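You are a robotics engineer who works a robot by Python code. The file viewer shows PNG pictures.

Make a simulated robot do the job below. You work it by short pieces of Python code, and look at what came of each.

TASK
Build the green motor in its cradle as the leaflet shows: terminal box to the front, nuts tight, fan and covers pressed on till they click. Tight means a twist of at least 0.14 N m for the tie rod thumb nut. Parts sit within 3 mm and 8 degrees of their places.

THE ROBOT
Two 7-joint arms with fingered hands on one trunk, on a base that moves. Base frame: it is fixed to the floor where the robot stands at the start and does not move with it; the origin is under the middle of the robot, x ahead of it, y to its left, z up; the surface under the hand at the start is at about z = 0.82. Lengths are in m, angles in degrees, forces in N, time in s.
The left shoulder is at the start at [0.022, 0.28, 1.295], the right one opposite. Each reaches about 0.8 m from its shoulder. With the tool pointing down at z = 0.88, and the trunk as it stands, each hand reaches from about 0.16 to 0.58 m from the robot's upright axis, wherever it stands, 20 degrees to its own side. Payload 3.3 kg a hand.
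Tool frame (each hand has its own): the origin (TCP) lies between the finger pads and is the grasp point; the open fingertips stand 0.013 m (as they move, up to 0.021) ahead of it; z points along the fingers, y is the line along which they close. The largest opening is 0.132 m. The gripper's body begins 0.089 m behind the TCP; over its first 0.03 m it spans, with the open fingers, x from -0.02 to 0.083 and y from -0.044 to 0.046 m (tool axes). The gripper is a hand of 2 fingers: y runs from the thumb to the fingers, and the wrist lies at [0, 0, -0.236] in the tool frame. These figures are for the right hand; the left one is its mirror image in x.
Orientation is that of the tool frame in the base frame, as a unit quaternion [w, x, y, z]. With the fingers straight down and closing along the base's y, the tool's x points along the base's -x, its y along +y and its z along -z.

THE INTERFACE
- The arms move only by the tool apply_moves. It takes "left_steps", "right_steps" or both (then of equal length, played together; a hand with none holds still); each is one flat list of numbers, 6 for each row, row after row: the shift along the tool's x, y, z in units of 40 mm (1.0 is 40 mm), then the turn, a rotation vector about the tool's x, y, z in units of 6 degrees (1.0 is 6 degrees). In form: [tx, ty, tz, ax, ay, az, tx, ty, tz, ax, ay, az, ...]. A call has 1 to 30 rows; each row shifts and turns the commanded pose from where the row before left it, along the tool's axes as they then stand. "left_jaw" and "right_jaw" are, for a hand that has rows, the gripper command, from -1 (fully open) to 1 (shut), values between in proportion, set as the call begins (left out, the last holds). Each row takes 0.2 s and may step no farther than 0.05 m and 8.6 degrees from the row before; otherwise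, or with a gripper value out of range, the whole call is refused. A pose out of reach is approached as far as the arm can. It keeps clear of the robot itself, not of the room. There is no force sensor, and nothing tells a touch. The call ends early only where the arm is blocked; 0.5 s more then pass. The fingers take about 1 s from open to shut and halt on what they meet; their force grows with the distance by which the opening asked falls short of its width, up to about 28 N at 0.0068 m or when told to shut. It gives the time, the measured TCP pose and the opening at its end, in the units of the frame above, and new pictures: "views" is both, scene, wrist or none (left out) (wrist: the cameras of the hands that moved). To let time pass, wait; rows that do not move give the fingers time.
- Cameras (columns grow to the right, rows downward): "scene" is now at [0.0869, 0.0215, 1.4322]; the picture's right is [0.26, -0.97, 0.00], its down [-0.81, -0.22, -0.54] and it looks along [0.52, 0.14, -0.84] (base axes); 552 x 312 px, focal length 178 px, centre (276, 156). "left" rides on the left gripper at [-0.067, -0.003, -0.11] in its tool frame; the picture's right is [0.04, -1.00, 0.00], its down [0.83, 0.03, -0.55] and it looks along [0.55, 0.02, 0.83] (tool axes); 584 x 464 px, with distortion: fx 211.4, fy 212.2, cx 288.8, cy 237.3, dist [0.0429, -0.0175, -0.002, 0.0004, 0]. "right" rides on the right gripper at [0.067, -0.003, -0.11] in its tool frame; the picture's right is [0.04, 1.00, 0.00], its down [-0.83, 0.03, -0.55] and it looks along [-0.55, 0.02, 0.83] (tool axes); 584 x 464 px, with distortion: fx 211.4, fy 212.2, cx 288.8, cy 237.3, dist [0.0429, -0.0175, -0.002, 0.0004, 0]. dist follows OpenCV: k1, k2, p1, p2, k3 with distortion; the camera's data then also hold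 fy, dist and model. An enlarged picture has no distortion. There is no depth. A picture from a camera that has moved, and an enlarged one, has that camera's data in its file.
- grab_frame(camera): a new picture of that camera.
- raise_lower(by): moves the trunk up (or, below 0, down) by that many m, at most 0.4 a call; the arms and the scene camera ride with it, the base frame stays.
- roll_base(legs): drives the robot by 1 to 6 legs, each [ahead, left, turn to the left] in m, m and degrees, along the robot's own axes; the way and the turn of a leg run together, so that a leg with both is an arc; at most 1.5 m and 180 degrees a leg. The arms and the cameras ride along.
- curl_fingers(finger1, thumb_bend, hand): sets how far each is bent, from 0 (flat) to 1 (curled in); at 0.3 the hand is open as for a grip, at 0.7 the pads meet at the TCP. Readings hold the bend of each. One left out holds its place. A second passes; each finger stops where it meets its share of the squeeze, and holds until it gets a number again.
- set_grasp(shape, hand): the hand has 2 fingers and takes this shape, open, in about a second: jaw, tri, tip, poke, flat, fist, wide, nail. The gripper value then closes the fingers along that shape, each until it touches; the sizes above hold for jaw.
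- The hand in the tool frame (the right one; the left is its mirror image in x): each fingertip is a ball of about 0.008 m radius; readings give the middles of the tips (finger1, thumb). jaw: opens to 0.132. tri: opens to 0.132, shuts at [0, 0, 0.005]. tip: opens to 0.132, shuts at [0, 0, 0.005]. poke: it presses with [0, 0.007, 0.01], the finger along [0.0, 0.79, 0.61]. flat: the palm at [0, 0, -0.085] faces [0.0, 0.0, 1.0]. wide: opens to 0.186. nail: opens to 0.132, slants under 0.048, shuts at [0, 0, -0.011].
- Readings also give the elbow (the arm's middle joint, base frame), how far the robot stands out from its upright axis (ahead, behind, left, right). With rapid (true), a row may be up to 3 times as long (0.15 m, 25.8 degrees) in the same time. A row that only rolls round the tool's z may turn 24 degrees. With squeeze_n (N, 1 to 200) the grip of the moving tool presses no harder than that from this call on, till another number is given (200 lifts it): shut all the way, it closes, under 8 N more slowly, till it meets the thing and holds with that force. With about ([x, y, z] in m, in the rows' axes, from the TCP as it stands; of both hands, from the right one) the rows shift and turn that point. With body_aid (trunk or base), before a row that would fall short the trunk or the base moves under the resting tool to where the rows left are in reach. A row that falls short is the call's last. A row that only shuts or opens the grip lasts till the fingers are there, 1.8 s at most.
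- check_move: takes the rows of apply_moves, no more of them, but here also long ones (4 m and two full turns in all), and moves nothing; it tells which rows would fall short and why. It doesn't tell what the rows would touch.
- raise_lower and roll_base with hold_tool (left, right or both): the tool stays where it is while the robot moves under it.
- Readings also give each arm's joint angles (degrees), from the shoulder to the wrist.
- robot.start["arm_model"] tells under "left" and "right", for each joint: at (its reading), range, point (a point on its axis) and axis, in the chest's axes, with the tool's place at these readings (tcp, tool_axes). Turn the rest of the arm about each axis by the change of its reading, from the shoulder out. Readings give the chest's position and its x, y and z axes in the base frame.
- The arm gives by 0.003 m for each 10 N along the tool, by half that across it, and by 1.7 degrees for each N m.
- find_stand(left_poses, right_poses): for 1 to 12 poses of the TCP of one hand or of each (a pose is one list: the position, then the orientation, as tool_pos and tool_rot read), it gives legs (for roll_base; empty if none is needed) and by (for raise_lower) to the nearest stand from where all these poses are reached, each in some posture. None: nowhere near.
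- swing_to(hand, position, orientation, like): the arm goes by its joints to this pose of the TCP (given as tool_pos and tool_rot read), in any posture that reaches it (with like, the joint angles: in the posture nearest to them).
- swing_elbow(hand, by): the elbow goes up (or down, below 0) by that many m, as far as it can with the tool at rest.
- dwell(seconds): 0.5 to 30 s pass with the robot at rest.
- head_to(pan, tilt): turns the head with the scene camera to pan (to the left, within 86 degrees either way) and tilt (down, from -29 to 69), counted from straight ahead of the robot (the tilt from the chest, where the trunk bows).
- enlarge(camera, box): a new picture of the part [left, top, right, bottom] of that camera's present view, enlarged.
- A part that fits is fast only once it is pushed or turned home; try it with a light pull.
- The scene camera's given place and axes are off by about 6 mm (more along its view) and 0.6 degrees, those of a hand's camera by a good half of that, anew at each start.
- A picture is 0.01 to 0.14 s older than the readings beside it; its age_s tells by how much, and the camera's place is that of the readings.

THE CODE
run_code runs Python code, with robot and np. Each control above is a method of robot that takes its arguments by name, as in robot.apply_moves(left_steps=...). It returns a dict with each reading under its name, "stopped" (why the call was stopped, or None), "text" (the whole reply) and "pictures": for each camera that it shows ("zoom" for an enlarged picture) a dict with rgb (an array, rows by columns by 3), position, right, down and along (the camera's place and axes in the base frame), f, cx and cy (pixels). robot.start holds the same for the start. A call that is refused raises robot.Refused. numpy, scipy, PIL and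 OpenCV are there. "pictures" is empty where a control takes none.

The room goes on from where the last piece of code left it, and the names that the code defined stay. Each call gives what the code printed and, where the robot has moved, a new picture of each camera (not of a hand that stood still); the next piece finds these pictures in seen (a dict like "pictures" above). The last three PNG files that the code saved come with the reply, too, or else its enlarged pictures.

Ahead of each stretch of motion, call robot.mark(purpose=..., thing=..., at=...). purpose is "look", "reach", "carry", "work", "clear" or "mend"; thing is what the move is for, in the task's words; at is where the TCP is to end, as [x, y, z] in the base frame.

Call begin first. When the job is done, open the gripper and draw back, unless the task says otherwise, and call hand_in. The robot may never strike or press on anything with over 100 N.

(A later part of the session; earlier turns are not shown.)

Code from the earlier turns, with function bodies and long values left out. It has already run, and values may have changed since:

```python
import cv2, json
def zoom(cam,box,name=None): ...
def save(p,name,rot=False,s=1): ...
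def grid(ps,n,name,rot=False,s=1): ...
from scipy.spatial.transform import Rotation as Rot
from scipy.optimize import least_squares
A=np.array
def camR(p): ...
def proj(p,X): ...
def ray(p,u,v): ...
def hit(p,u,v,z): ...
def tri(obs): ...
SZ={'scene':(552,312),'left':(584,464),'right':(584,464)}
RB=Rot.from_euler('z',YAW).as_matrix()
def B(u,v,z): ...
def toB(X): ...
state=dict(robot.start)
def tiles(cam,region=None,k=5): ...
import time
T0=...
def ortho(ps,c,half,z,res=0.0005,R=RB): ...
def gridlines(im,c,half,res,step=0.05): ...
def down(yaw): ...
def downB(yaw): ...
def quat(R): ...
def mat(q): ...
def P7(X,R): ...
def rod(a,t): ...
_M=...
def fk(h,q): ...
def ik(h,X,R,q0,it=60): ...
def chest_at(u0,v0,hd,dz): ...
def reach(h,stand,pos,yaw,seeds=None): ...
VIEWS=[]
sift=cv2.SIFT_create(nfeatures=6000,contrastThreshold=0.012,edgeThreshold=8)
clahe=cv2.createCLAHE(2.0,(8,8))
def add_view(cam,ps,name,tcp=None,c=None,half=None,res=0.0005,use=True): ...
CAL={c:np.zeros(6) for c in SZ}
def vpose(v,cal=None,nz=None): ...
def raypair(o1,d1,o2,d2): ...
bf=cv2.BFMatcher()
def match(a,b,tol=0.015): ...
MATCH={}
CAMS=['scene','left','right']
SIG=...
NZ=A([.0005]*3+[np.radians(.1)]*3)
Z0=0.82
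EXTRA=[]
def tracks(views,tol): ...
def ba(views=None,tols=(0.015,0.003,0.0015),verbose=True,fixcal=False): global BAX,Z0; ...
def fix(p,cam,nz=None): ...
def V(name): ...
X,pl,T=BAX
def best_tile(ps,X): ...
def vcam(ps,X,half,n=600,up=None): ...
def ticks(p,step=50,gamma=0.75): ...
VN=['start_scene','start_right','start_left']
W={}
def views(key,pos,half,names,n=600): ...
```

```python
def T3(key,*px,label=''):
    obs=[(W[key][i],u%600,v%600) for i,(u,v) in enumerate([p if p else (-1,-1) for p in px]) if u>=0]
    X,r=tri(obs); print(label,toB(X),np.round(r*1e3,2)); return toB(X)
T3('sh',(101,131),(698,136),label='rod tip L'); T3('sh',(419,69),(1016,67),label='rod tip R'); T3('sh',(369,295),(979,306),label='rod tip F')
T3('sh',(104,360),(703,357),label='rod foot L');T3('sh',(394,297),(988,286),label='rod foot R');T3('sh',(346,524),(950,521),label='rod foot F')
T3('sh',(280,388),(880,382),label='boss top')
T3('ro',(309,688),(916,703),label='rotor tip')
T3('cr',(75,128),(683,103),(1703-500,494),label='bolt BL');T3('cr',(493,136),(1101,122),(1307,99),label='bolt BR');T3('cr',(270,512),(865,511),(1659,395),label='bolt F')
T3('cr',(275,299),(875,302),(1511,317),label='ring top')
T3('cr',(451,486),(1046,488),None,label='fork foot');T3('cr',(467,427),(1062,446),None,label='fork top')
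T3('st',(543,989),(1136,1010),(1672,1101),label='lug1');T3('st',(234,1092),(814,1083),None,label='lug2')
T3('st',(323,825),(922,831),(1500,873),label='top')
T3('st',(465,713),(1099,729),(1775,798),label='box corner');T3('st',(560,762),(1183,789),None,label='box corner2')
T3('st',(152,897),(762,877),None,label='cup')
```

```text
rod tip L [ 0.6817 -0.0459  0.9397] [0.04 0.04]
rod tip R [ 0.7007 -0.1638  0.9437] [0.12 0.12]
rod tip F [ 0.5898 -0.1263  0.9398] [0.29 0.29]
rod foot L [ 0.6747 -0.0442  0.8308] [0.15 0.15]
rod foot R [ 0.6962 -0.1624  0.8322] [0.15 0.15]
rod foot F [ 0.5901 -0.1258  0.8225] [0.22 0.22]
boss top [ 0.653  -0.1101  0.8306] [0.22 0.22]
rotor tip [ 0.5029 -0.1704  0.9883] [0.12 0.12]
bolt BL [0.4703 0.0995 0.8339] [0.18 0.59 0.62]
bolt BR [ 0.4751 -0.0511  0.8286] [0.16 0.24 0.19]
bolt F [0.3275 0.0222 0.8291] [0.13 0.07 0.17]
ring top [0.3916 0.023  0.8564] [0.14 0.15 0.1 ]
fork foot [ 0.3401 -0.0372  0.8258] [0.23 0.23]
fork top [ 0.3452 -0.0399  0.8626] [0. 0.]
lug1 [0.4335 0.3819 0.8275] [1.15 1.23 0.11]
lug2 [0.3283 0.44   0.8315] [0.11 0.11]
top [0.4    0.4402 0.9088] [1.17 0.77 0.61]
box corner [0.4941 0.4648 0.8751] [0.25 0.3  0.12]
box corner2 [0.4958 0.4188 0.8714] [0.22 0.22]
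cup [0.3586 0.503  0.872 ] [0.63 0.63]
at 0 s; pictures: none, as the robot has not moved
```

```python
LOG=[]
def upd(r):
    global state
    state=r; LOG.append({k:v for k,v in r.items() if k not in('pictures','text')})
    if r.get('stopped'): print('STOPPED:',r['stopped'])
    return r
def pose(h): return A(state[h+'_tool_pos']),mat(state[h+'_tool_rot'])
def yawB(R):
    M=RB.T@R; return np.degrees(np.arctan2(-M[0,1],M[1,1]))
def show(h=None):
    for hh in ([h] if h else ['left','right']):
        X,R=pose(hh); z=RB.T@R[:,2]
        print(hh,'B',toB(X),'yaw %.2f'%yawB(R),'lean',np.round(np.degrees(z[:2]),2),'gap',state[hh+'_finger_gap'],'q',np.round(state[hh+'_joint angles']),'tips',A(state[hh+'_fingertips']).ravel(),'t',state['t'])
robot.mark(purpose='reach',thing='lower end shield with tie rods',at=[float(a) for a in B(0.653,-0.110,0.97)])
r=upd(robot.roll_base(legs=[[0.109,0.014,15.2]])); print(r['text'])
r=upd(robot.raise_lower(by=-0.15)); print(r['text']); show()
```

```text
t: 1.5
left_tool_pos: [0.3361, 0.4335, 1.1247]
left_tool_rot: [0.001, -0.133, 0.991, 0.0]
left_finger_gap: 0.1317
left_shape: jaw
left_bend: [0.3, 0.3]
left_fingertips: [[0.0002, 0.0743, 0.0047], [0.0007, -0.0755, 0.0051]]
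left_joint angles: [-30.1, 140.8, 37.8, 121.2, -61.4, 32.3, -110.4]
left_elbow: [0.1408, 0.5073, 1.4866]
right_tool_pos: [0.3594, 0.1438, 1.2506]
right_tool_rot: [0.0, -0.134, 0.991, -0.001]
right_finger_gap: 0.1321
right_shape: jaw
right_bend: [0.3, 0.3]
right_fingertips: [[-0.0002, 0.0743, 0.005], [0.0001, -0.0743, 0.005]]
right_joint angles: [164.9, -19.4, -131.3, 84.0, 1.5, 71.3, 142.8]
right_elbow: [0.2554, -0.0967, 1.5477]
trunk travel left (down, up): [-0.576, 0.185]
robot x, y, heading: [0.1079, 0.0301, 15.4]
stands out: [0.421, 0.311, 0.526, 0.345]
chest position: [0.108, 0.0303, 1.2939]
chest axes: [[0.9647, 0.2632, -0.0086], [-0.2633, 0.9647, -0.0014], [0.0079, 0.0036, 1.0]]
head pan, tilt: [14.9, 57.0]
t: 3.9
left_tool_pos: [0.3386, 0.4337, 0.9741]
left_tool_rot: [0.0, -0.133, 0.991, -0.001]
left_finger_gap: 0.1317
left_shape: jaw
left_bend: [0.3, 0.3]
left_fingertips: [[0.0002, 0.0743, 0.0047], [0.0007, -0.0755, 0.0051]]
left_joint angles: [-21.6, 146.5, 26.5, 123.4, -49.7, 34.0, -107.9]
left_elbow: [0.1384, 0.4835, 1.3614]
right_tool_pos: [0.3619, 0.1446, 1.1016]
right_tool_rot: [-0.001, -0.133, 0.991, -0.001]
right_finger_gap: 0.1321
right_shape: jaw
right_bend: [0.3, 0.3]
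right_fingertips: [[-0.0002, 0.0743, 0.005], [0.0001, -0.0743, 0.005]]
right_joint angles: [156.5, -17.9, -108.7, 77.6, -57.3, 67.2, 106.1]
right_elbow: [0.2972, -0.0936, 1.383]
trunk travel left (down, up): [-0.426, 0.335]
robot x, y, heading: [0.1076, 0.0299, 15.3]
stands out: [0.423, 0.311, 0.504, 0.344]
chest position: [0.1149, 0.033, 1.1444]
chest axes: [[0.964, 0.2621, -0.0444], [-0.2625, 0.9649, -0.0018], [0.0424, 0.0134, 0.999]]
head pan, tilt: [14.9, 57.0]
left B [0.4387 0.3321 0.9741] yaw 0.39 lean [-0.01 -0.11] gap 0.1317 q [ -22.  146.   26.  123.  -50.   34. -108.] tips [ 0.0002  0.0743  0.0047  0.0007 -0.0755  0.0051] t 3.9
right B [0.3869 0.0467 1.1016] yaw 0.39 lean [-0.13 -0.1 ] gap 0.1321 q [ 156.  -18. -109.   78.  -57.   67.  106.] tips [-0.0002  0.0743  0.005   0.0001 -0.0743  0.005 ] t 3.9
at 4 s; pictures: scene, right, left
```

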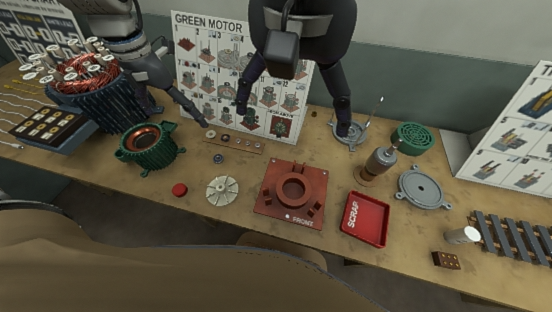

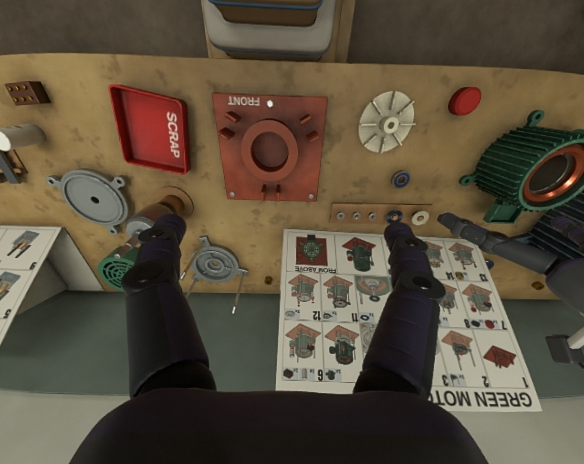

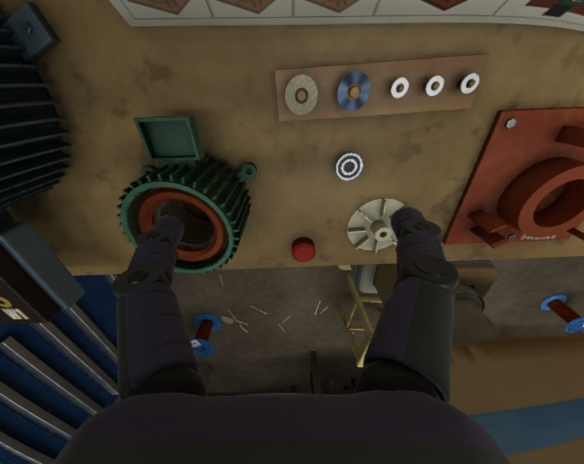

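```python
add_view('scene',tiles('scene',[100,85,500,275],5),'s1_scene',c=(0.51,0.1),half=(0.25,0.65))
add_view('right',tiles('right',[0,50,584,400],4),'s1_right',c=(0.51,0.05),half=(0.25,0.6))
add_view('left',tiles('left',[40,0,584,280],4),'s1_left',c=(0.43,0.25),half=(0.16,0.4),res=0.0004)
t=time.time(); ba(); print(time.time()-t)
grid(views('lf',(0.65,0.27,0.96),0.25,['s1_right'],1400),1,'a.png')
```

```text
tracks 2504 plane 109 med res mm 0.07610990451241935 Z0 0.8170 +- 0.0025
scene [ 3.43 -1.62 -1.   -0.17  0.08 -0.92] +- [1.76 1.9  2.31 0.13 0.13 0.18]
left [ 1.36 -2.   -0.43  0.05 -0.15 -0.1 ] +- [1.75 1.95 2.23 0.13 0.14 0.17]
right [ 2.11 -2.38 -4.4   0.35 -0.01  0.1 ] +- [1.7  1.89 2.25 0.13 0.13 0.17]
   start_scene 1312 [ 0.04 -0.01  0.02 -0.01 -0.01  0.02]
   start_right 1420 [-0.18  0.13 -0.41 -0.    0.   -0.  ]
   start_left 326 [ 0.07 -0.02  0.36  0.02  0.   -0.01]
   s1_scene 1615 [-0.01 -0.02 -0.01 -0.02  0.01  0.01]
   s1_right 1433 [ 0.1  -0.05  0.43 -0.    0.02 -0.  ]
   s1_left 114 [-0.02 -0.02 -0.39 -0.   -0.01  0.01]
21.649535417556763
at 4 s; pictures: a.png
```

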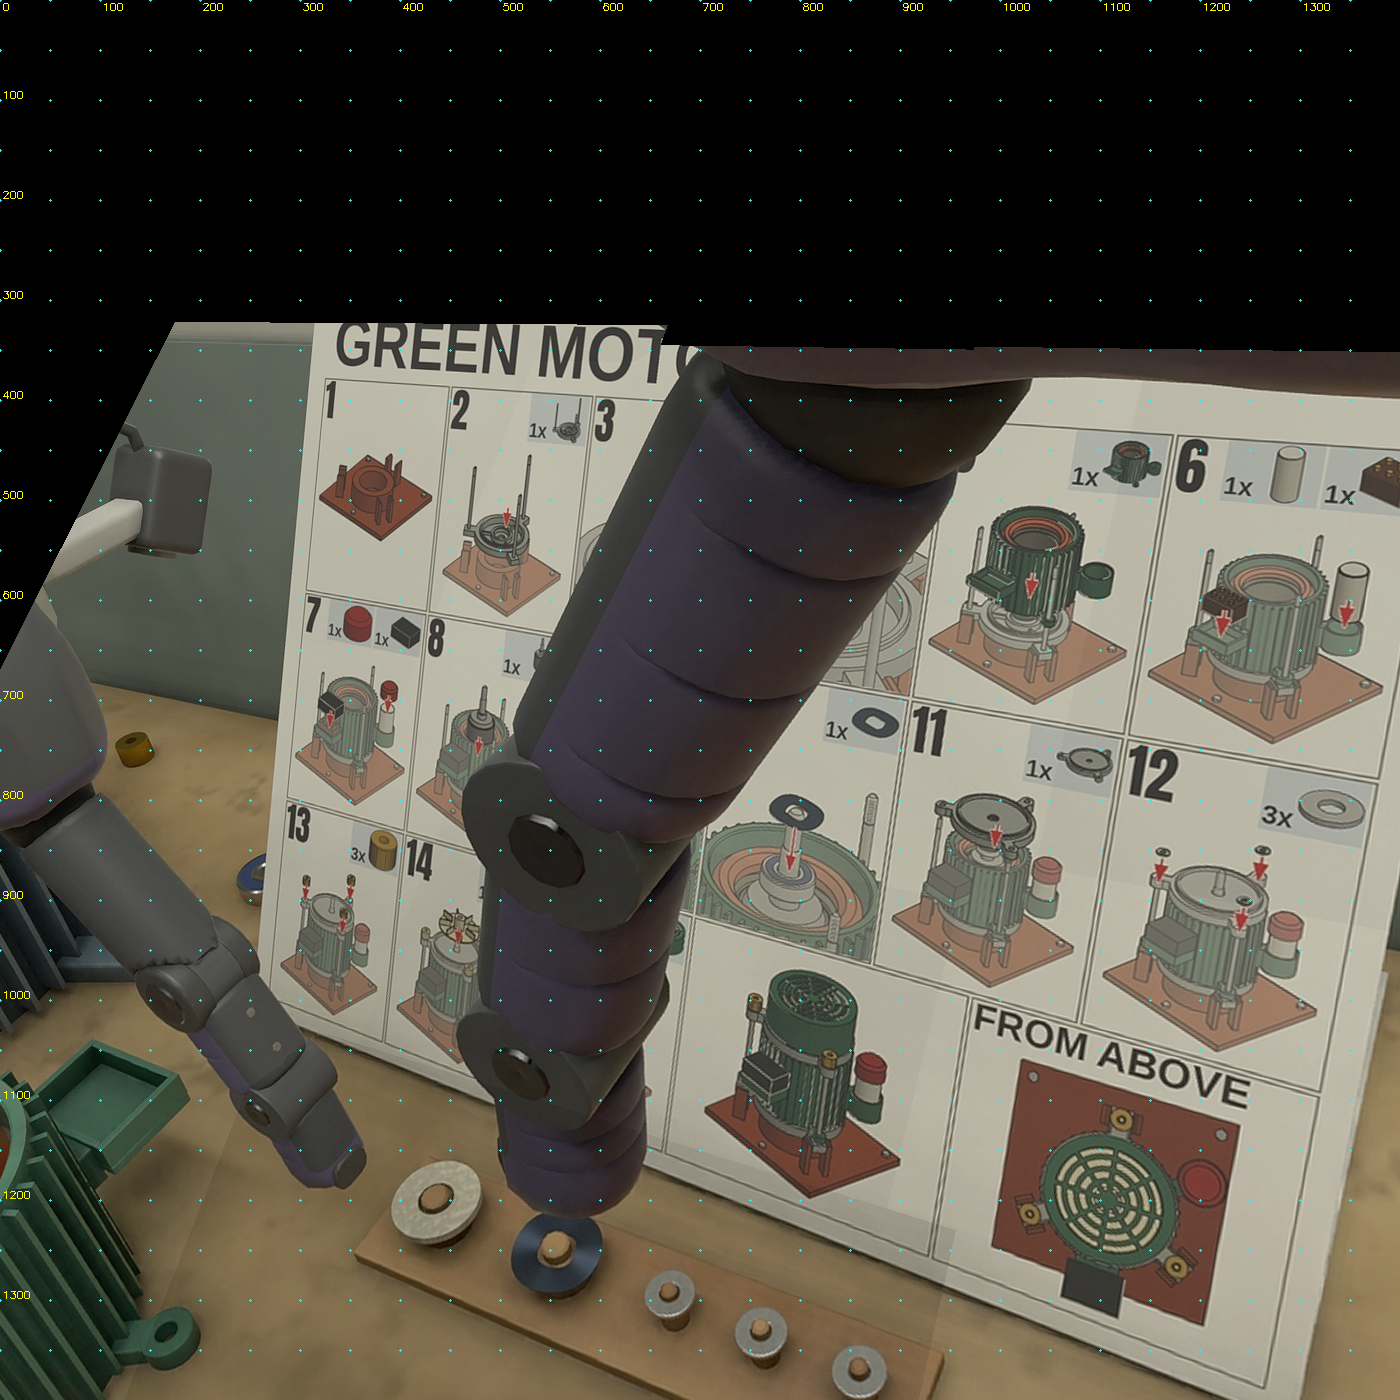

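```python
from scipy.ndimage import map_coordinates,gaussian_filter1d
def sample(p,X):
    uv=proj(p,X.reshape(-1,3))-0.5; h,w=p['rgb'].shape[:2]
    ok=(uv[:,0]>1)&(uv[:,0]<w-2)&(uv[:,1]>1)&(uv[:,1]<h-2)
    c=np.stack([map_coordinates(p['rgb'][...,k].astype(float),[uv[:,1],uv[:,0]],order=1,mode='nearest') for k in range(3)],-1)
    ok&=c.sum(1)>3
    return c.reshape(X.shape),ok.reshape(X.shape[:-1])
def circ(c,r,th=None,Rf=None):
    Rf=RB if Rf is None else Rf
    th=np.linspace(0,2*np.pi,120,endpoint=False) if th is None else th
    return (A(c)+r*np.stack([np.cos(th),np.sin(th),0*th],-1))@Rf.T
def fitc(ps,c,r,ws=(0.003,0.0015,0.0008),fz=False,fr=False,arc=None,pol=0,label='',N=180,quiet=False):
    """horizontal circle, bench frame. arc: (a0,a1) degrees or list per view"""
    x=np.r_[c,r].astype(float); free=[0,1]+([] if fz else [2])+([] if fr else [3])
    for w in ws:
        O=[];D=[];Wt=[]
        for k,p in enumerate(ps):
            ar=arc[k] if isinstance(arc,list) else arc
            th=np.radians(np.linspace(*(ar or (0,358)),N)); s=np.linspace(-w*1.3,w*1.3,53); ds=s[1]-s[0]
            P=np.stack([circ(x[:3],x[3]+si,th) for si in s],1)
            col,ok=sample(p,P); pix=np.linalg.norm(B(*x[:3])-p['position'])/p['f']
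            col=gaussian_filter1d(col,1.0,axis=0)
            g=gaussian_filter1d(np.sqrt(col)*10,max(0.8*pix/ds,1),axis=1,order=1,mode='nearest')
            m=np.linalg.norm(g,axis=2) if pol==0 else np.maximum(pol*g.sum(2),0)
            mw=m*np.exp(-0.5*(s/w)**2); i=np.clip(mw.argmax(1),1,51); a=np.arange(N)
            for _ in range(4): i=np.clip(i+(m[a,np.minimum(i+1,52)]>m[a,i])-(m[a,i-1]>m[a,i])*1,1,51)
            y0,y1,y2=m[a,i-1],m[a,i],m[a,i+1]; good=ok.all(1)&(y1>=y0)&(y1>=y2)&(y1>0.25*np.percentile(y1,75))
            si=s[i]+ds*np.clip(0.5*(y0-y2)/(y0-2*y1+y2-1e-9),-1,1)
            E=A(x[:3])+(x[3]+si)[:,None]*np.stack([np.cos(th),np.sin(th),0*th],1); o=toB(p['position'])
            O.append(np.tile(o,(good.sum(),1))); D.append(E[good]-o)
        O=np.concatenate(O); D=np.concatenate(D)
        def res(y):
            xx=x.copy(); xx[free]=y; Q=O+D*((xx[2]-O[:,2])/D[:,2])[:,None]
            return (np.hypot(Q[:,0]-xx[0],Q[:,1]-xx[1])-xx[3])*1e3
        s_=least_squares(res,x[free],loss='cauchy',f_scale=w*1e3/5,x_scale=0.001); x[free]=s_.x
    if not quiet: print(label,'c',x[:3],'dia %.4f'%(2*x[3]),'med %.2f inl %.2f n %d'%(np.median(abs(s_.fun)),np.mean(abs(s_.fun)<0.3),len(O)))
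    return x
def over(p,circles=(),pts=(),lines=(),step=50):
    im=ticks(p,step)
    for x in circles:
        for u,v in proj(p,circ(x[:3],x[3],np.linspace(0,2*np.pi,72,endpoint=False))): cv2.circle(im,(int((u-.5)*8),int((v-.5)*8)),7,(255,0,255),-1,cv2.LINE_AA,3)
    for X in pts:
        u,v=proj(p,B(*X))[0]; cv2.drawMarker(im,(int(u),int(v)),(255,0,0),cv2.MARKER_CROSS,9,1)
    for L in lines:
        uv=proj(p,A(L)@RB.T); cv2.polylines(im,[((uv-.5)*8).astype(np.int32)],False,(255,255,0),1,cv2.LINE_AA,3)
    return im
def vw(key,pos,half,names,n=600): W[key]=[vcam(V(k),B(*pos),half,n) for k in names]; return W[key]
AL=['start_scene','start_right','start_left','s1_scene','s1_right']
ps=vw('cr',(0.392,0.023,0.85),0.095,AL,700)
c1=fitc(ps,(0.3916,0.023,0.854),0.030,label='ring in'); c2=fitc(ps,c1[:3],0.0455,label='ring out')
c3=fitc(ps,(c1[0],c1[1],0.824),0.030,label='ring floor',arc=(-50,50),fr=True)
grid([over(p,[c1,c2,c3]) for p in ps[2:]],3,'a.png',s=0.85)
ps=vw('sh',(0.652,-0.11,0.87),0.1,['start_scene','start_right','s1_scene','s1_right'],700)
grid([over(p) for p in ps[2:]],2,'b.png')
```

```text
ring in c [0.3899 0.0191 0.8568] dia 0.0597 med 0.04 inl 1.00 n 899
ring out c [0.3899 0.0191 0.8569] dia 0.0900 med 0.03 inl 1.00 n 633
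ring floor c [0.3897 0.019  0.8257] dia 0.0600 med 0.05 inl 0.91 n 899
at 4 s; pictures: a.png, b.png
```

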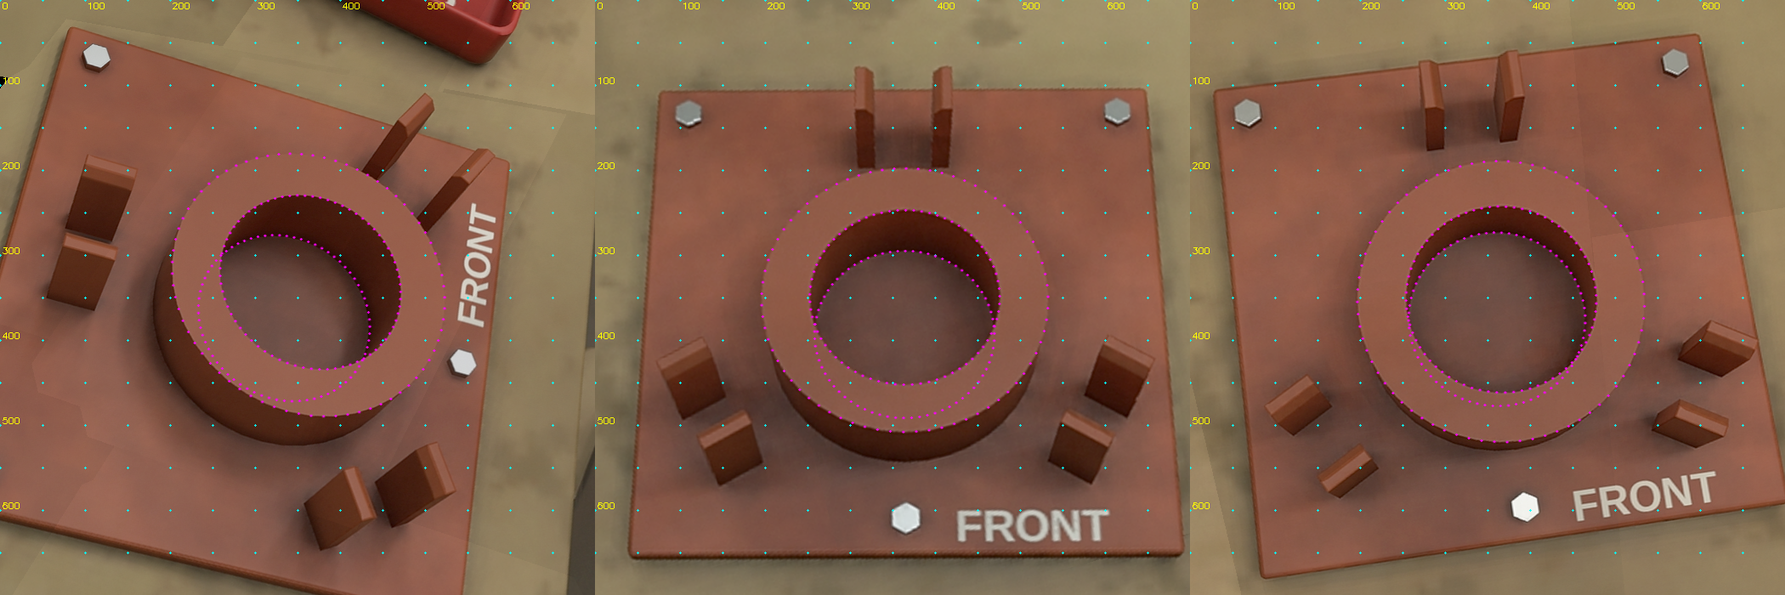

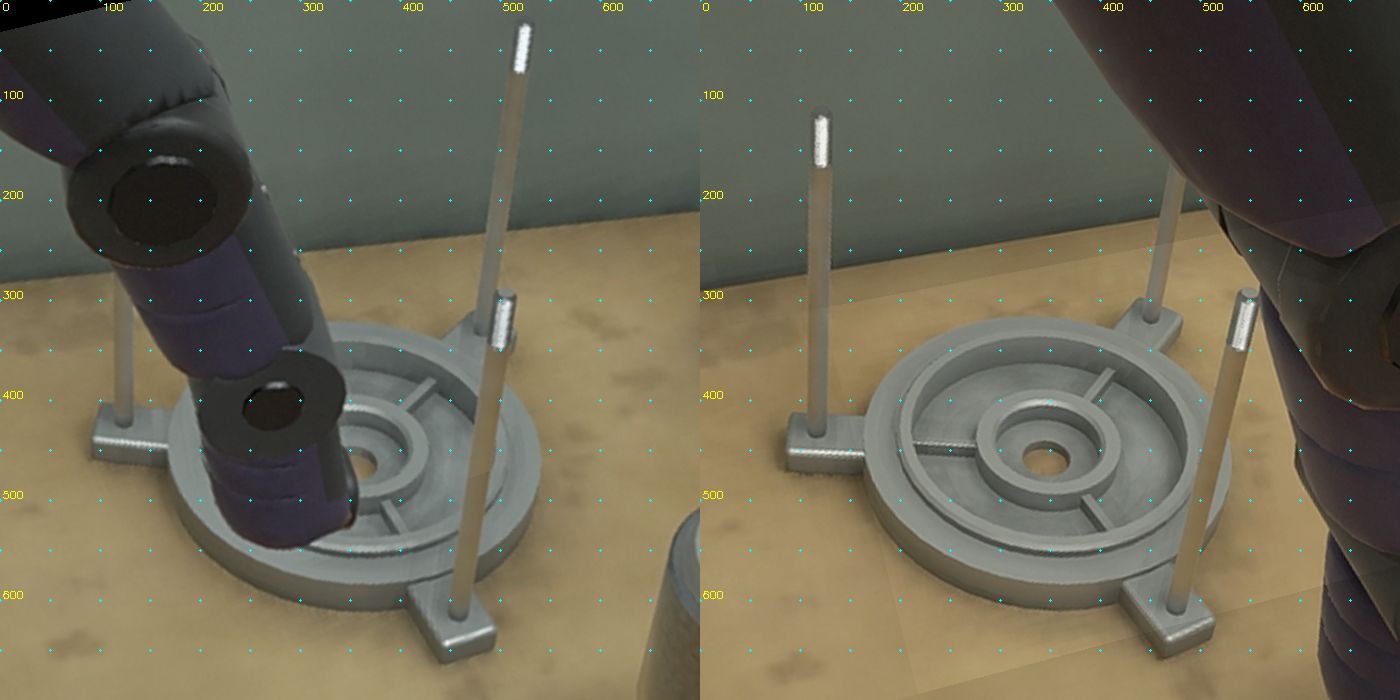

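```python
T3('sh',None,None,(505,291),(1248,291),label='F tip');T3('sh',None,None,(459,614),(1177,608),label='F foot');T3('sh',None,None,(123,422),(817,433),label='L foot')
ps=W['sh']; pp=[ps[0],ps[1],ps[3]]
b1=fitc(pp,(0.652,-0.114,0.832),0.0145,label='boss in');b2=fitc(pp,b1[:3],0.020,label='boss out');b3=fitc(pp,(b1[0],b1[1],0.834),0.042,label='spigot in'); b4=fitc(pp,(b1[0],b1[1],0.830),0.054,label='rim',ws=(0.0015,0.001,0.0008))
b5=fitc(pp,(b1[0],b1[1],0.82),b4[3],label='rim bottom',arc=(110,230),fr=True,ws=(0.0015,0.001))
b6=fitc(pp,(b1[0],b1[1],0.825),0.007,label='hole')
grid([over(p,[b1,b2,b3,b4,b5,b6]) for p in (ps[1],ps[3])],2,'a.png',s=1.2)
# forks
pc=W['cr']
for a,b in [((1435-1190,150),(866-595,167)),]: pass
def hB(p,u,v,z): return toB(hit(p,u,v,z))
s=1/0.85
for nm,pt in dict(BL=(1247-1190,112),BR=(1675-1190,62),F=(1525-1190,506)).items(): print(nm,hB(pc[4],pt[0]*s,pt[1]*s,0.8295))
for nm,pt in dict(f1a=(1427-1190,150),f1b=(1444-1190,148),f2a=(1502-1190,141),f2b=(1518-1190,139)).items(): print(nm,hB(pc[4],pt[0]*s,pt[1]*s,0.826))
```

```text
F tip [-0.0338  0.116   1.513 ] [11.44 11.44]
F foot [ 0.5474 -0.0957  1.0519] [0.58 0.58]
L foot [ 0.5302 -0.0285  0.9738] [3.51 3.51]
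boss in c [ 0.6548 -0.1151  0.8272] dia 0.0326 med 0.08 inl 0.84 n 526
boss out c [ 0.6518 -0.1139  0.8281] dia 0.0369 med 0.27 inl 0.51 n 403
spigot in c [ 0.655  -0.1151  0.8325] dia 0.0837 med 0.04 inl 0.99 n 523
rim c [ 0.655  -0.1151  0.8285] dia 0.1120 med 0.05 inl 0.98 n 411
rim bottom c [ 0.6545 -0.1149  0.8175] dia 0.1120 med 0.07 inl 0.99 n 428
hole c [ 0.6549 -0.1151  0.8205] dia 0.0148 med 0.06 inl 0.99 n 432
BL [0.4713 0.0965 0.8295]
BR [ 0.4736 -0.055   0.8295]
F [0.3261 0.0181 0.8295]
f1a [0.4519 0.036  0.826 ]
f1b [0.4519 0.03   0.826 ]
f2a [0.4523 0.0095 0.826 ]
f2b [0.4524 0.0038 0.826 ]
at 4 s; pictures: a.png
```

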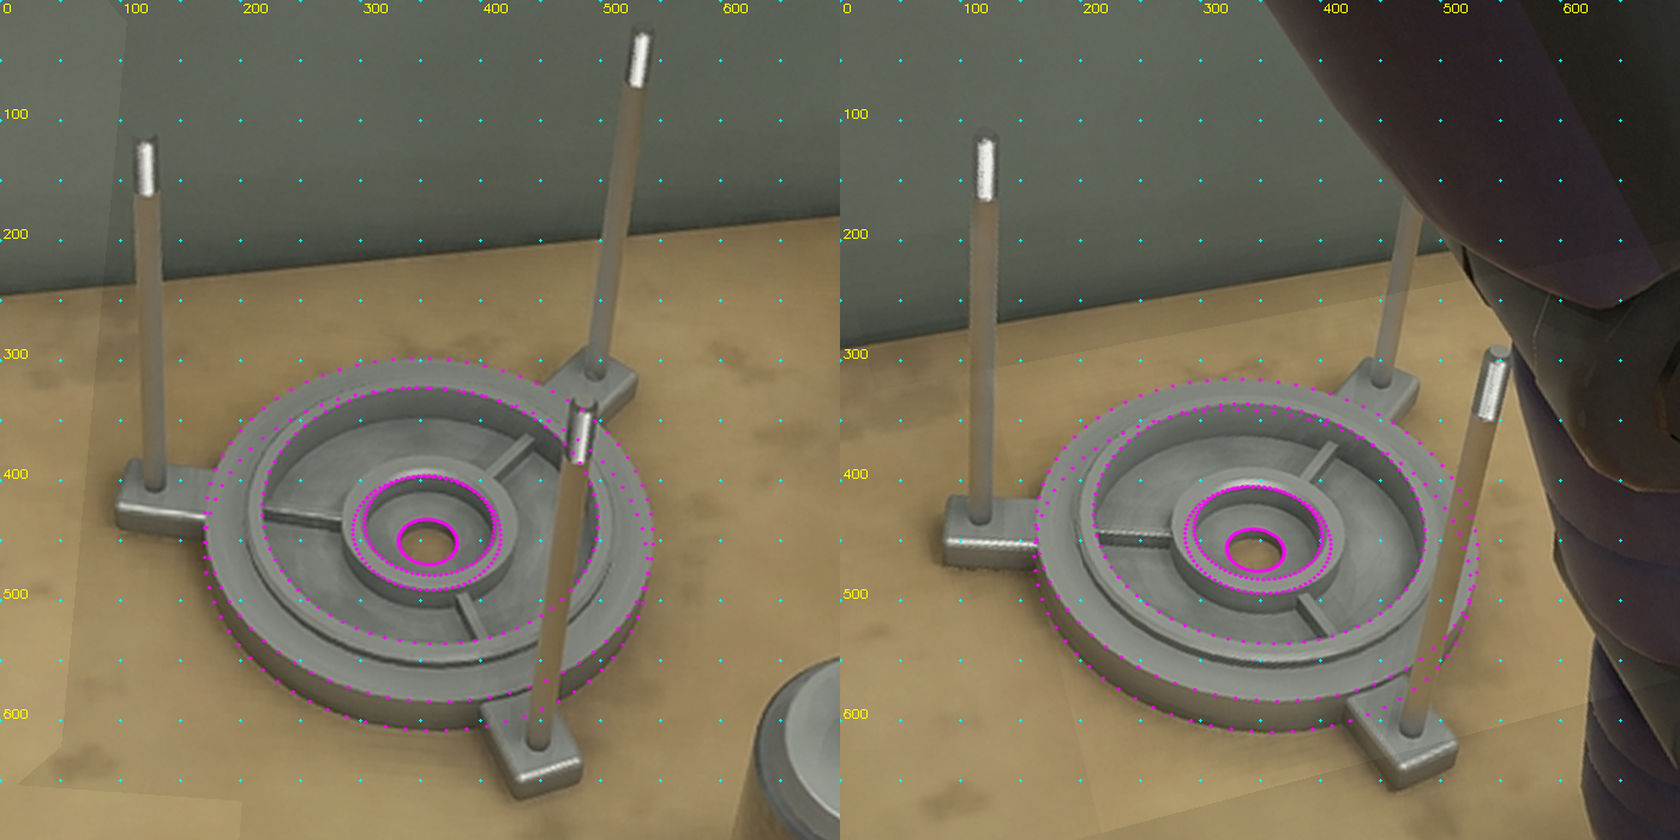

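```python
def T3(key,*px,label=''):
    obs=[]
    for i,p in enumerate(px):
        if p: obs.append((W[key][i],p[0]%W[key][i]['rgb'].shape[1],p[1]%W[key][i]['rgb'].shape[0]))
    X,r=tri(obs); print(label,toB(X),np.round(r*1e3,2)); return toB(X)
ps=W['sh']
for i,pts in [(1,[(154,488),(595,376),(539,745)]),(3,[(981-840,521),(1381-840,383),(1414-840,733)])]:
    for u,v in pts:
        X=hB(ps[i],u/1.2,v/1.2,0.8265); d=X[:2]-[0.655,-0.1151]; print(X,np.hypot(*d),np.degrees(np.arctan2(d[1],d[0])))
T3('sh',None,(583/1.2,400/1.2),(505,291),(1248,291),label='F tip')

CMD={}
def sync(h): CMD[h]=pose(h)
sync('left'); sync('right')
def interp_path(X0,R0,wps,vmax=0.04,wmax=7.5,blend=0.04,vend=None,acc=0.014):
    """wps: list of (X,R or None[,blend]); smooth path with rounded corners and eased speed"""
    Xs=[X0];Rs=[R0];bl=[0]
    for w in wps:
        Xs.append(A(w[0],float)); Rs.append(Rs[-1] if w[1] is None else w[1]); bl.append(w[2] if len(w)>2 else blend)
    rv=[Rot.from_matrix(Rs[i+1]@Rs[i].T).as_rotvec() for i in range(len(Xs)-1)]
    k=vmax/np.radians(wmax)
    L=[max(np.linalg.norm(Xs[i+1]-Xs[i]),k*np.linalg.norm(rv[i]),1e-6) for i in range(len(rv))]
    S=np.r_[0,np.cumsum(L)]; n=len(L)
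    bl=[0]+[min(bl[i],L[i-1]*0.5,L[i]*0.5) for i in range(1,n)]+[0]
    def ramp(s,b): return max(s,0) if b<=0 or abs(s)>=b else (s+b)**2/(4*b)
    def at(s):
        X=X0.copy(); R=R0
        for i in range(n):
            f=(ramp(s-S[i],bl[i])-ramp(s-S[i+1],bl[i+1]))/L[i]
            X=X+f*(Xs[i+1]-Xs[i]); R=Rot.from_rotvec(f*rv[i]).as_matrix()@R
        return X,R
    tot=S[-1]; vend=acc if vend is None else vend
    for N in range(1,400):
        j=np.arange(N); v=np.minimum(np.minimum(vmax,acc*(j+1)),vend+acc*(N-1-j))
        if v.sum()>=tot-1e-9: break
    return [at(s) for s in np.cumsum(v)/v.sum()*tot]
def rows_of(X,R,path):
    out=[]
    for Xn,Rn in path:
        out.append(np.r_[R.T@(Xn-X)/0.04,np.degrees(Rot.from_matrix(R.T@Rn).as_rotvec())/6]); X,R=Xn,Rn
    return A(out)
def Wp(pos,yaw=None,bl=None):
    R=None if yaw is None else (downB(yaw) if np.isscalar(yaw) else yaw)
    return (B(*pos),R) if bl is None else (B(*pos),R,bl)
def check(h,wps,start=None,**kw):
    X,R=CMD[h]; path=interp_path(X,R,wps,**kw)
    if len(path)>30: path=[path[int(round(i))] for i in np.linspace(0,len(path)-1,30)]
    r=robot.check_move(**{h+'_steps':[float(a) for a in rows_of(X,R,path).ravel()]}); print(len(path),'rows:',r['text'].replace('\n',' | ')); return r
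def play(paths,jaw=None,squeeze=None,views='none',**kw):
    n=max(len(p) for p in paths.values())
    for i in range(0,n,30):
        args=dict(views=views if i+30>=n else 'none',**kw); ends={}
        for h,p in paths.items():
            p=(list(p)+[p[-1]]*n)[:n][i:i+30]; args[h+'_steps']=[float(a) for a in rows_of(*CMD[h],p).ravel()]; ends[h]=p[-1]
            if jaw and h in jaw and i==0: args[h+'_jaw']=float(jaw[h])
        if squeeze is not None and i==0: args['squeeze_n']=squeeze
        r=upd(robot.apply_moves(**args))
        for h in paths: CMD[h]=ends[h]
        if r['stopped']:
            for h in paths: sync(h)
            print(r['text']); break
    for h in paths:
        X,R=pose(h); print(h,'err mm',np.round(toB(X-CMD[h][0])*1e3,2),'deg',np.round(np.degrees(toB(Rot.from_matrix(R@CMD[h][1].T).as_rotvec())),2)); show(h)
    return r
def go(h,wps,jaw=None,squeeze=None,hold=0,**kw):
    path=interp_path(*CMD[h],wps,**kw) if wps else []
    path=path+[path[-1] if path else CMD[h]]*hold
    return play({h:path},jaw=None if jaw is None else {h:jaw},squeeze=squeeze)
def mark(purpose,thing,pos): robot.mark(purpose=purpose,thing=thing,at=[float(a) for a in B(*pos)])
for yaw in (71,-49):
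    check('right',[Wp((0.655,-0.115,1.0),yaw),Wp((0.655,-0.115,0.832),yaw)])
```

```text
[ 0.6762 -0.0483  0.8265] 0.07007016707784561 72.3728437071784
[ 0.7006 -0.1675  0.8265] 0.0694461844030027 -48.988222032397964
[ 0.5855 -0.1292  0.8265] 0.07096619513239749 -168.5126092648
[ 0.6761 -0.0486  0.8265] 0.06976097340028063 72.37931509386847
[ 0.7009 -0.1675  0.8265] 0.06969767759582167 -48.80263227331187
[ 0.5851 -0.1293  0.8265] 0.07129313081705649 -168.49683859359246
F tip [ 0.5868 -0.1288  0.9447] [0.11 0.08 0.11]
16 rows: right hand would fall short: row 8, 9, 10 (row 8: the arm would meet the robot's body; short by 0.022 m and 5.0 degrees; another posture of the arm reaches the last pose; with body_aid the robot looks for a place from which the rows are in reach) | right fingertips at the last pose, as now bent (base frame): [[0.589, 0.063, 0.828], [0.736, 0.052, 0.828]]
15 rows: right hand would fall short: row 7, 8, 9, 10, 11, 12 (row 7: the arm would meet the robot's body; short by 0.009 m and 1.0 degrees; another posture of the arm reaches the last pose; with body_aid the robot looks for a place from which the rows are in reach) | right fingertips at the last pose, as now bent (base frame): [[0.704, 0.119, 0.828], [0.621, -0.004, 0.827]]
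at 4 s; pictures: scene
```

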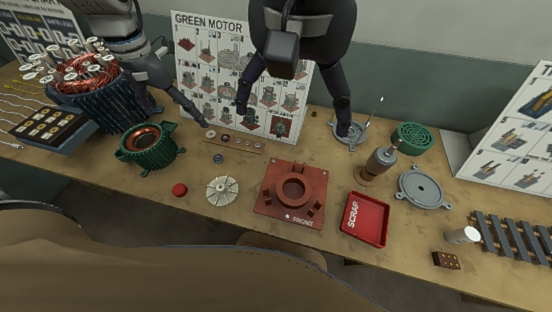

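```python
def chk(h,wps,step=0.03):
    X,R=CMD[h]; path=interp_path(X,R,wps,vmax=step,acc=step,wmax=8*step/0.04)
    if len(path)>30: path=[path[int(round(i))] for i in np.linspace(0,len(path)-1,30)]
    r=robot.check_move(**{h+'_steps':[float(a) for a in rows_of(X,R,path).ravel()]}); txt=r['text'].split('\n')[0]
    import re
    m=re.search(r'row ([\d, ]+)\(',txt)
    print(len(path),'rows:',txt[:230]); 
    if m: print('    at',[np.round(toB(path[int(i)-1][0]),3).tolist() for i in m.group(1).replace(',',' ').split()])
    return r
for yaw in (71.7,-48.3):
    for zz in (0.97,0.95):
        r=chk('right',[Wp((0.58,-0.11,0.99),yaw),Wp((0.655,-0.115,zz),yaw,0.01),Wp((0.655,-0.115,0.832),yaw)])
print(r.keys())
```

```text
20 rows: right hand would fall short: row 14, 15 (row 14: joint 3 at its end (1 is at the shoulder); short by 0.007 m and 0.0 degrees; another posture of the arm reaches the last pose; with body_aid the robot looks for a place from which t
    at [[0.623, -0.113, 0.979], [0.65, -0.115, 0.971]]
19 rows: right hand would fall short: row 14, 15 (row 14: joint 3 at its end (1 is at the shoulder); short by 0.01 m and 0.0 degrees; another posture of the arm reaches the last pose; with body_aid the robot looks for a place from which th
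    at [[0.629, -0.113, 0.964], [0.653, -0.115, 0.949]]
17 rows: right hand would fall short: row 11, 12 (row 11: joint 3 at its end (1 is at the shoulder); short by 0.004 m and 0.0 degrees; another posture of the arm reaches the last pose; with body_aid the robot looks for a place from which t
    at [[0.622, -0.113, 0.979], [0.649, -0.115, 0.971]]
16 rows: right hand would fall short: row 11, 12 (row 11: joint 3 at its end (1 is at the shoulder); short by 0.008 m and 0.0 degrees; another posture of the arm reaches the last pose; with body_aid the robot looks for a place from which t
    at [[0.628, -0.113, 0.964], [0.652, -0.115, 0.949]]
dict_keys(['stopped', 'text', 'right hand would fall short', 'right fingertips at the last pose, as now bent (base frame)', 'pictures'])
at 4 s; pictures: scene
```

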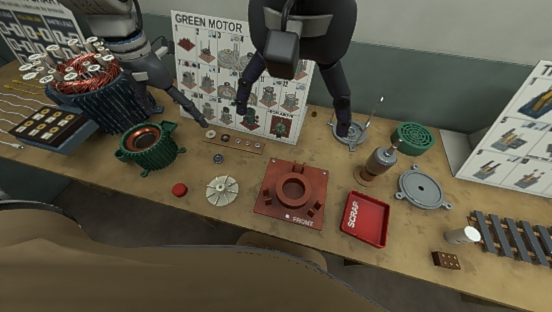

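```python
def chest():
    M=A(state['chest axes']); 
    # rows of the printed list are the chest's x,y,z axes
    return A(state['chest position']),Rot.from_matrix(M.T).as_matrix()
c,Rc=chest(); x,r,pts,_=fk('right',state['right_joint angles']); print(toB(c+Rc@x),toB(pose('right')[0]))
def manifold(h,pos,R,cR=None,n=60,seed=0):
    c,Rc=cR or chest(); X=Rc.T@(B(*pos)-c); Rr=Rc.T@(downB(R) if np.isscalar(R) else R)
    rng=np.random.default_rng(seed); rg=_M[h]['rg']; out=[]
    for i in range(n):
        q,e=ik(h,X,Rr,rng.uniform(rg[:,0],rg[:,1]),it=40)
        if e<1e-3: out.append(q)
    out=A(sorted(out,key=lambda q:(q[1]>90,q[2])))
    keep=[]
    for q in out:
        if not keep or np.abs(q-keep[-1]).max()>12: keep.append(q)
    for q in keep: print('   ',np.round(q),'elbow',toB(c+Rc@fk(h,q)[2][3]))
    return keep
for z in (0.97,0.832):
    print(z); manifold('right',(0.655,-0.115,z),71.7)
print('cradle'); _=manifold('right',(0.39,0.019,0.87),0)
```

```text
[0.3839 0.0447 1.1036] [0.3869 0.0467 1.1016]
0.97
    [  94.  -13.   10.    8.  -42. -104. -107.] elbow [ 0.4209 -0.2176  1.1822]
0.832
    [  68.  -18.  -12.   31.   27.  -99. -167.] elbow [ 0.3994 -0.1828  1.0576]
    [  65.  -16.   -8.   38.    1. -102. -144.] elbow [ 0.3986 -0.1967  1.0421]
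    [  83.  -12.   -6.    4.  -38.  -83. -110.] elbow [ 0.4215 -0.2126  1.1241]
    [  76.  -12.   -3.   16.  -39.  -91. -109.] elbow [ 0.4184 -0.2156  1.0936]
cradle
    [ 131.  -21. -123.  101.  -37.   27.  125.] elbow [ 0.3516 -0.1525  1.2978]
    [ 118.  -16. -110.   98.  -60.   21.  116.] elbow [ 0.3861 -0.1731  1.2559]
    [ 110.  -14. -100.   96.  -74.   15.  111.] elbow [ 0.4017 -0.1801  1.221 ]
at 4 s; pictures: none, as the robot has not moved
```

```python
def chest_at(u0,v0,hd,dz):
    Rc=RB@Rot.from_euler('z',hd,degrees=True).as_matrix()
    return B(u0,v0,1.2951+dz)+Rc@A([0.008,0.002,0]),Rc@Rot.from_euler('y',1.5,degrees=True).as_matrix()
def feas(h,st,pos,yaw):
    c,Rc=chest_at(*st); X=Rc.T@(B(*pos)-c); R=Rc.T@downB(yaw); best=None
    for s in ([120,-10,-120,70,-50,40,100],[110,10,-140,40,-40,80,60],[120,20,-120,90,-50,40,0]):
        q,e=ik(h,X,R,s,it=40)
        if q[2]<-50 and (best is None or e<best[1]-2e-4): best=(q,e)
    return best if best else (np.zeros(7),9)
items=[('shield','right',(0.655,-0.115,0.83),71),('shieldH','right',(0.655,-0.115,0.97),71),('cowl','right',(0.665,-0.315,0.92),60),('cover','right',(0.53,-0.69,0.88),0),('nutM','right',(0.705,0.008,0.88),60),('crR','right',(0.39,0.019,0.87),0),('crRhi','right',(0.39,0.019,1.15),0),('crL','left',(0.39,0.019,0.87),180),('crLhi','left',(0.39,0.019,1.1),180),('felt','left',(0.505,0.32,0.84),180),('brgL','left',(0.635,0.52,0.88),150)]
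for st in [(0.11,0,0,-0.15),(0.11,0,10,-0.15),(0.11,0,15,-0.15),(0.11,0,15,-0.08),(0.11,0,25,-0.15),(0.11,0,-12,-0.15)]:
    print(st,' '.join('%s:%.0f'%(n,feas(h,st,p,y)[1]*1e3) for n,h,p,y in items))
for n,h,p,y in items: print(n,np.round(feas(h,(0.11,0,12,-0.15),p,y)[0]))
```

```text
(0.11, 0, 0, -0.15) shield:33 shieldH:41 cowl:26 cover:63 nutM:77 crR:0 crRhi:0 crL:0 crLhi:0 felt:0 brgL:47
(0.11, 0, 10, -0.15) shield:0 shieldH:0 cowl:0 cover:45 nutM:80 crR:0 crRhi:0 crL:0 crLhi:0 felt:0 brgL:87
(0.11, 0, 15, -0.15) shield:0 shieldH:0 cowl:0 cover:40 nutM:55 crR:0 crRhi:0 crL:1 crLhi:0 felt:0 brgL:81
(0.11, 0, 15, -0.08) shield:0 shieldH:0 cowl:0 cover:40 nutM:49 crR:0 crRhi:0 crL:3 crLhi:0 felt:0 brgL:88
(0.11, 0, 25, -0.15) shield:0 shieldH:0 cowl:0 cover:35 nutM:1 crR:0 crRhi:0 crL:31 crLhi:22 felt:0 brgL:172
(0.11, 0, -12, -0.15) shield:56 shieldH:57 cowl:91 cover:89 nutM:131 crR:16 crRhi:8 crL:0 crLhi:0 felt:0 brgL:0
shield [ 109.    5. -145.   62.  -47.   39.    4.]
shieldH [ 124.    2. -145.   58.  -60.   55.   -5.]
cowl [ 122.   30. -145.   64.  -66.   39.  -18.]
cover [ 104.   60. -145.   15.  -77.   44.  -31.]
nutM [  97.  -19. -145.   14.  -67.   62.    1.]
crR [ 118.   -6. -111.  111.  -58.   17.  129.]
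crRhi [ 159.   -5. -108.   84.  -72.   69.  102.]
crL [ 120.  -21. -113.   94.  -54.   25.  105.]
crLhi [ 154.  -17. -108.   77.  -61.   65.   91.]
felt [ 117.   13. -143.   86.  -44.   28.   61.]
brgL [  93.    7. -145.    5.  -67.   57.  -26.]
at 4 s; pictures: none, as the robot has not moved
```

```python
mark('reach','lower end shield with tie rods',(0.655,-0.115,0.97))
r=upd(robot.roll_base(legs=[[0,0,9]])); print(r['robot x, y, heading']); sync('left'); sync('right'); show()
r=chk('right',[Wp((0.60,-0.11,1.0),71.7),Wp((0.655,-0.115,0.97),71.7,0.01),Wp((0.655,-0.115,0.832),71.7),Wp((0.655,-0.115,0.90),71.7,0.01),Wp((0.39,0.019,0.90),0.9)],step=0.04)
```

```text
[0.105, 0.0296, 24.2]
left B [0.3841 0.3785 0.9738] yaw 9.34 lean [-0.13 -0.22] gap 0.1317 q [ -22.  147.   27.  123.  -50.   34. -108.] tips [ 0.0002  0.0743  0.0047  0.0007 -0.0755  0.0051] t 5.1
right B [0.3768 0.0898 1.1003] yaw 9.23 lean [-0.12 -0.11] gap 0.1321 q [ 156.  -18. -109.   78.  -57.   67.  106.] tips [-0.0002  0.0743  0.005   0.0001 -0.0743  0.005 ] t 5.1
24 rows: every row is in reach
at 5 s; pictures: scene, right, left
```

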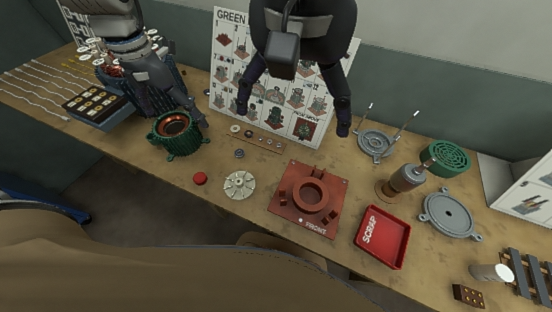

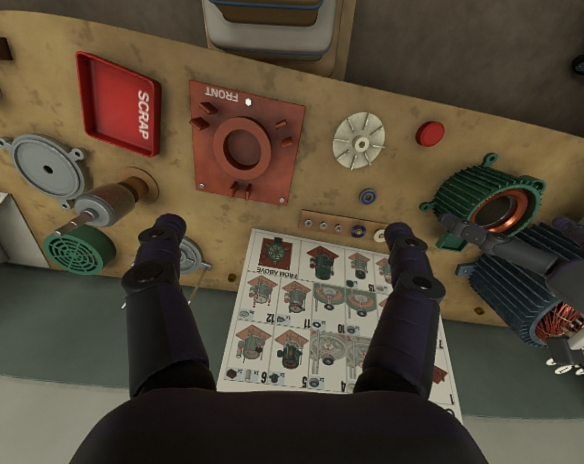

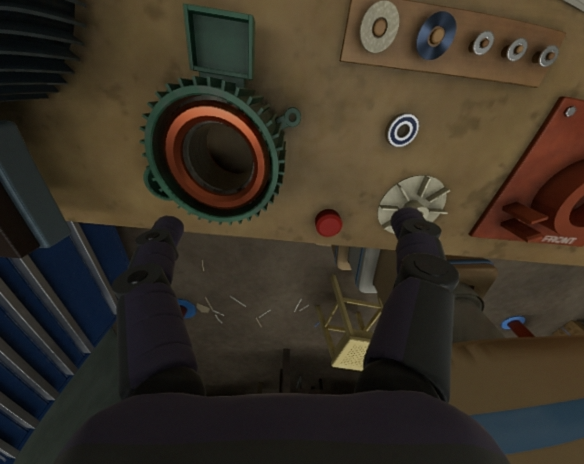

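```python
add_view('right',tiles('right',[0,30,584,400],3),'s2_right',c=(0.51,0.05),half=(0.25,0.55))
add_view('left',tiles('left',[60,0,584,260],4),'s2_left',c=(0.41,0.28),half=(0.14,0.36),res=0.0004)
mark('reach','lower end shield with tie rods',(0.655,-0.115,0.965))
r=go('right',[Wp((0.61,-0.11,0.995),71.7),Wp((0.655,-0.115,0.965),71.7)])
add_view('right',tiles('right',[0,0,584,400],3),'h1_right',res=0.0004)
t=time.time(); ba(tols=(0.006,0.0015)); print(time.time()-t)
```

```text
right err mm [ 1.74 -0.66  0.  ] deg [ 0. -0. -0.]
right B [ 0.6567 -0.1157  0.965 ] yaw 71.70 lean [0. 0.] gap 0.1321 q [ 122.   -2. -144.   52.  -64.   56.  -10.] tips [-0.0002  0.0743  0.005   0.0001 -0.0743  0.005 ] t 8.5
tracks 3582 plane 161 med res mm 0.08142046933752291 Z0 0.8177 +- 0.0024
scene [ 1.86 -0.77 -1.4  -0.18  0.14 -0.85] +- [1.05 1.53 2.12 0.1  0.1  0.13]
left [ 0.9  -0.84 -0.03  0.01 -0.18 -0.04] +- [0.81 1.45 2.02 0.1  0.1  0.12]
right [ 3.23 -3.93 -5.35  0.36 -0.1   0.19] +- [0.83 1.44 2.03 0.08 0.08 0.11]
   start_scene 1428 [-0.02 -0.03 -0.06 -0.01 -0.01  0.01]
   start_right 1636 [ 0.05  0.1  -0.51  0.02  0.    0.02]
   start_left 372 [-0.07 -0.18 -0.01  0.   -0.01 -0.03]
   s1_scene 1913 [ 0.02  0.02  0.07 -0.01  0.    0.01]
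   s1_right 1836 [0.5  0.14 0.54 0.02 0.03 0.02]
   s1_left 206 [-0.04 -0.21 -0.6  -0.   -0.02 -0.01]
   s2_right 1938 [-0.62 -0.13 -0.15 -0.06 -0.   -0.02]
   s2_left 194 [0.02 0.4  0.6  0.01 0.03 0.03]
   h1_right 48 [ 0.15 -0.1   0.13  0.02  0.02 -0.04]
33.66823935508728
at 9 s; pictures: scene, right, 235_zoom.png, 236_zoom.png, 237_zoom.png
```

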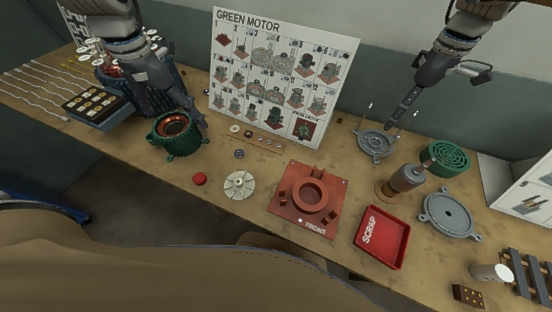

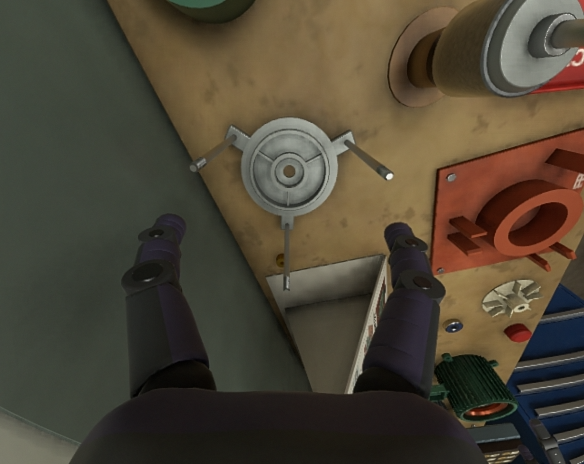

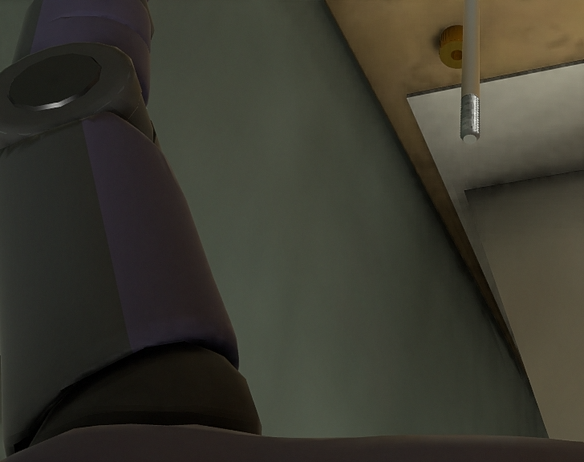

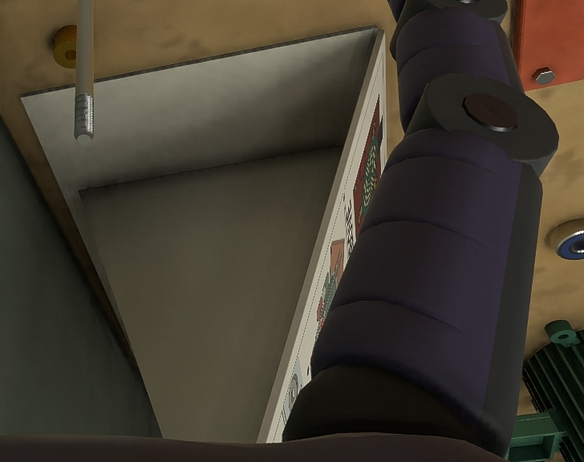

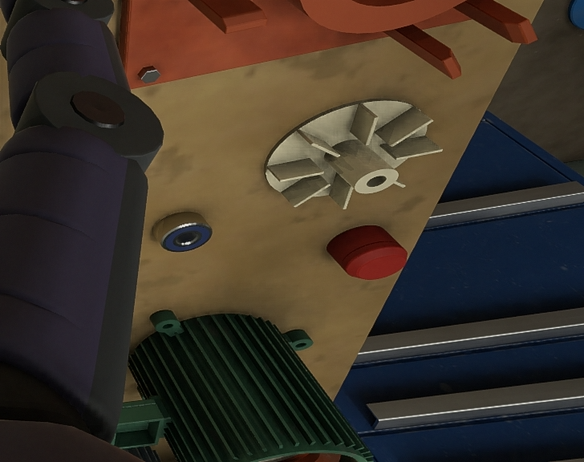

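```python
def tipview(h,ps,half=0.025,n=400):
    X,R=pose(h); out=[]
    for tp in state[h+'_fingertips']:
        C=X+R@A(tp); p=vcam(ps,C,half,n,up=-R[:,2]); im=ticks(p,50,0.6)
        cv2.circle(im,(n//2,n//2),int(0.008/half*n/2),(255,0,0),1); out.append(im)
    return out
grid(tipview('right',V('h1_right'))+tipview('left',V('s2_left'))+tipview('right',[v for v in VIEWS if v['name']=='h1_right'][0]['ps'])+tipview('left',[v for v in VIEWS if v['name']=='s2_left'][0]['ps']),4,'a.png')
ps=vw('sh',(0.655,-0.115,0.83),0.1,['start_right','s1_right','h1_right'],800)
b4=fitc(ps,(0.655,-0.115,0.829),0.056,label='rim'); b3=fitc(ps,(b4[0],b4[1],0.833),0.042,label='spigot in')
b4=fitc(ps[2:],b4[:3],0.056,label='rim here',fz=True)
save(over(ps[2],[b3,b4]),'b.png')
```

```text
rim c [ 0.6523 -0.1143  0.8297] dia 0.1118 med 0.04 inl 0.99 n 435
spigot in c [ 0.6523 -0.1143  0.8337] dia 0.0836 med 0.06 inl 1.00 n 533
rim here c [ 0.6523 -0.1143  0.8297] dia 0.1118 med 0.02 inl 1.00 n 161
at 9 s; pictures: a.png, b.png
```

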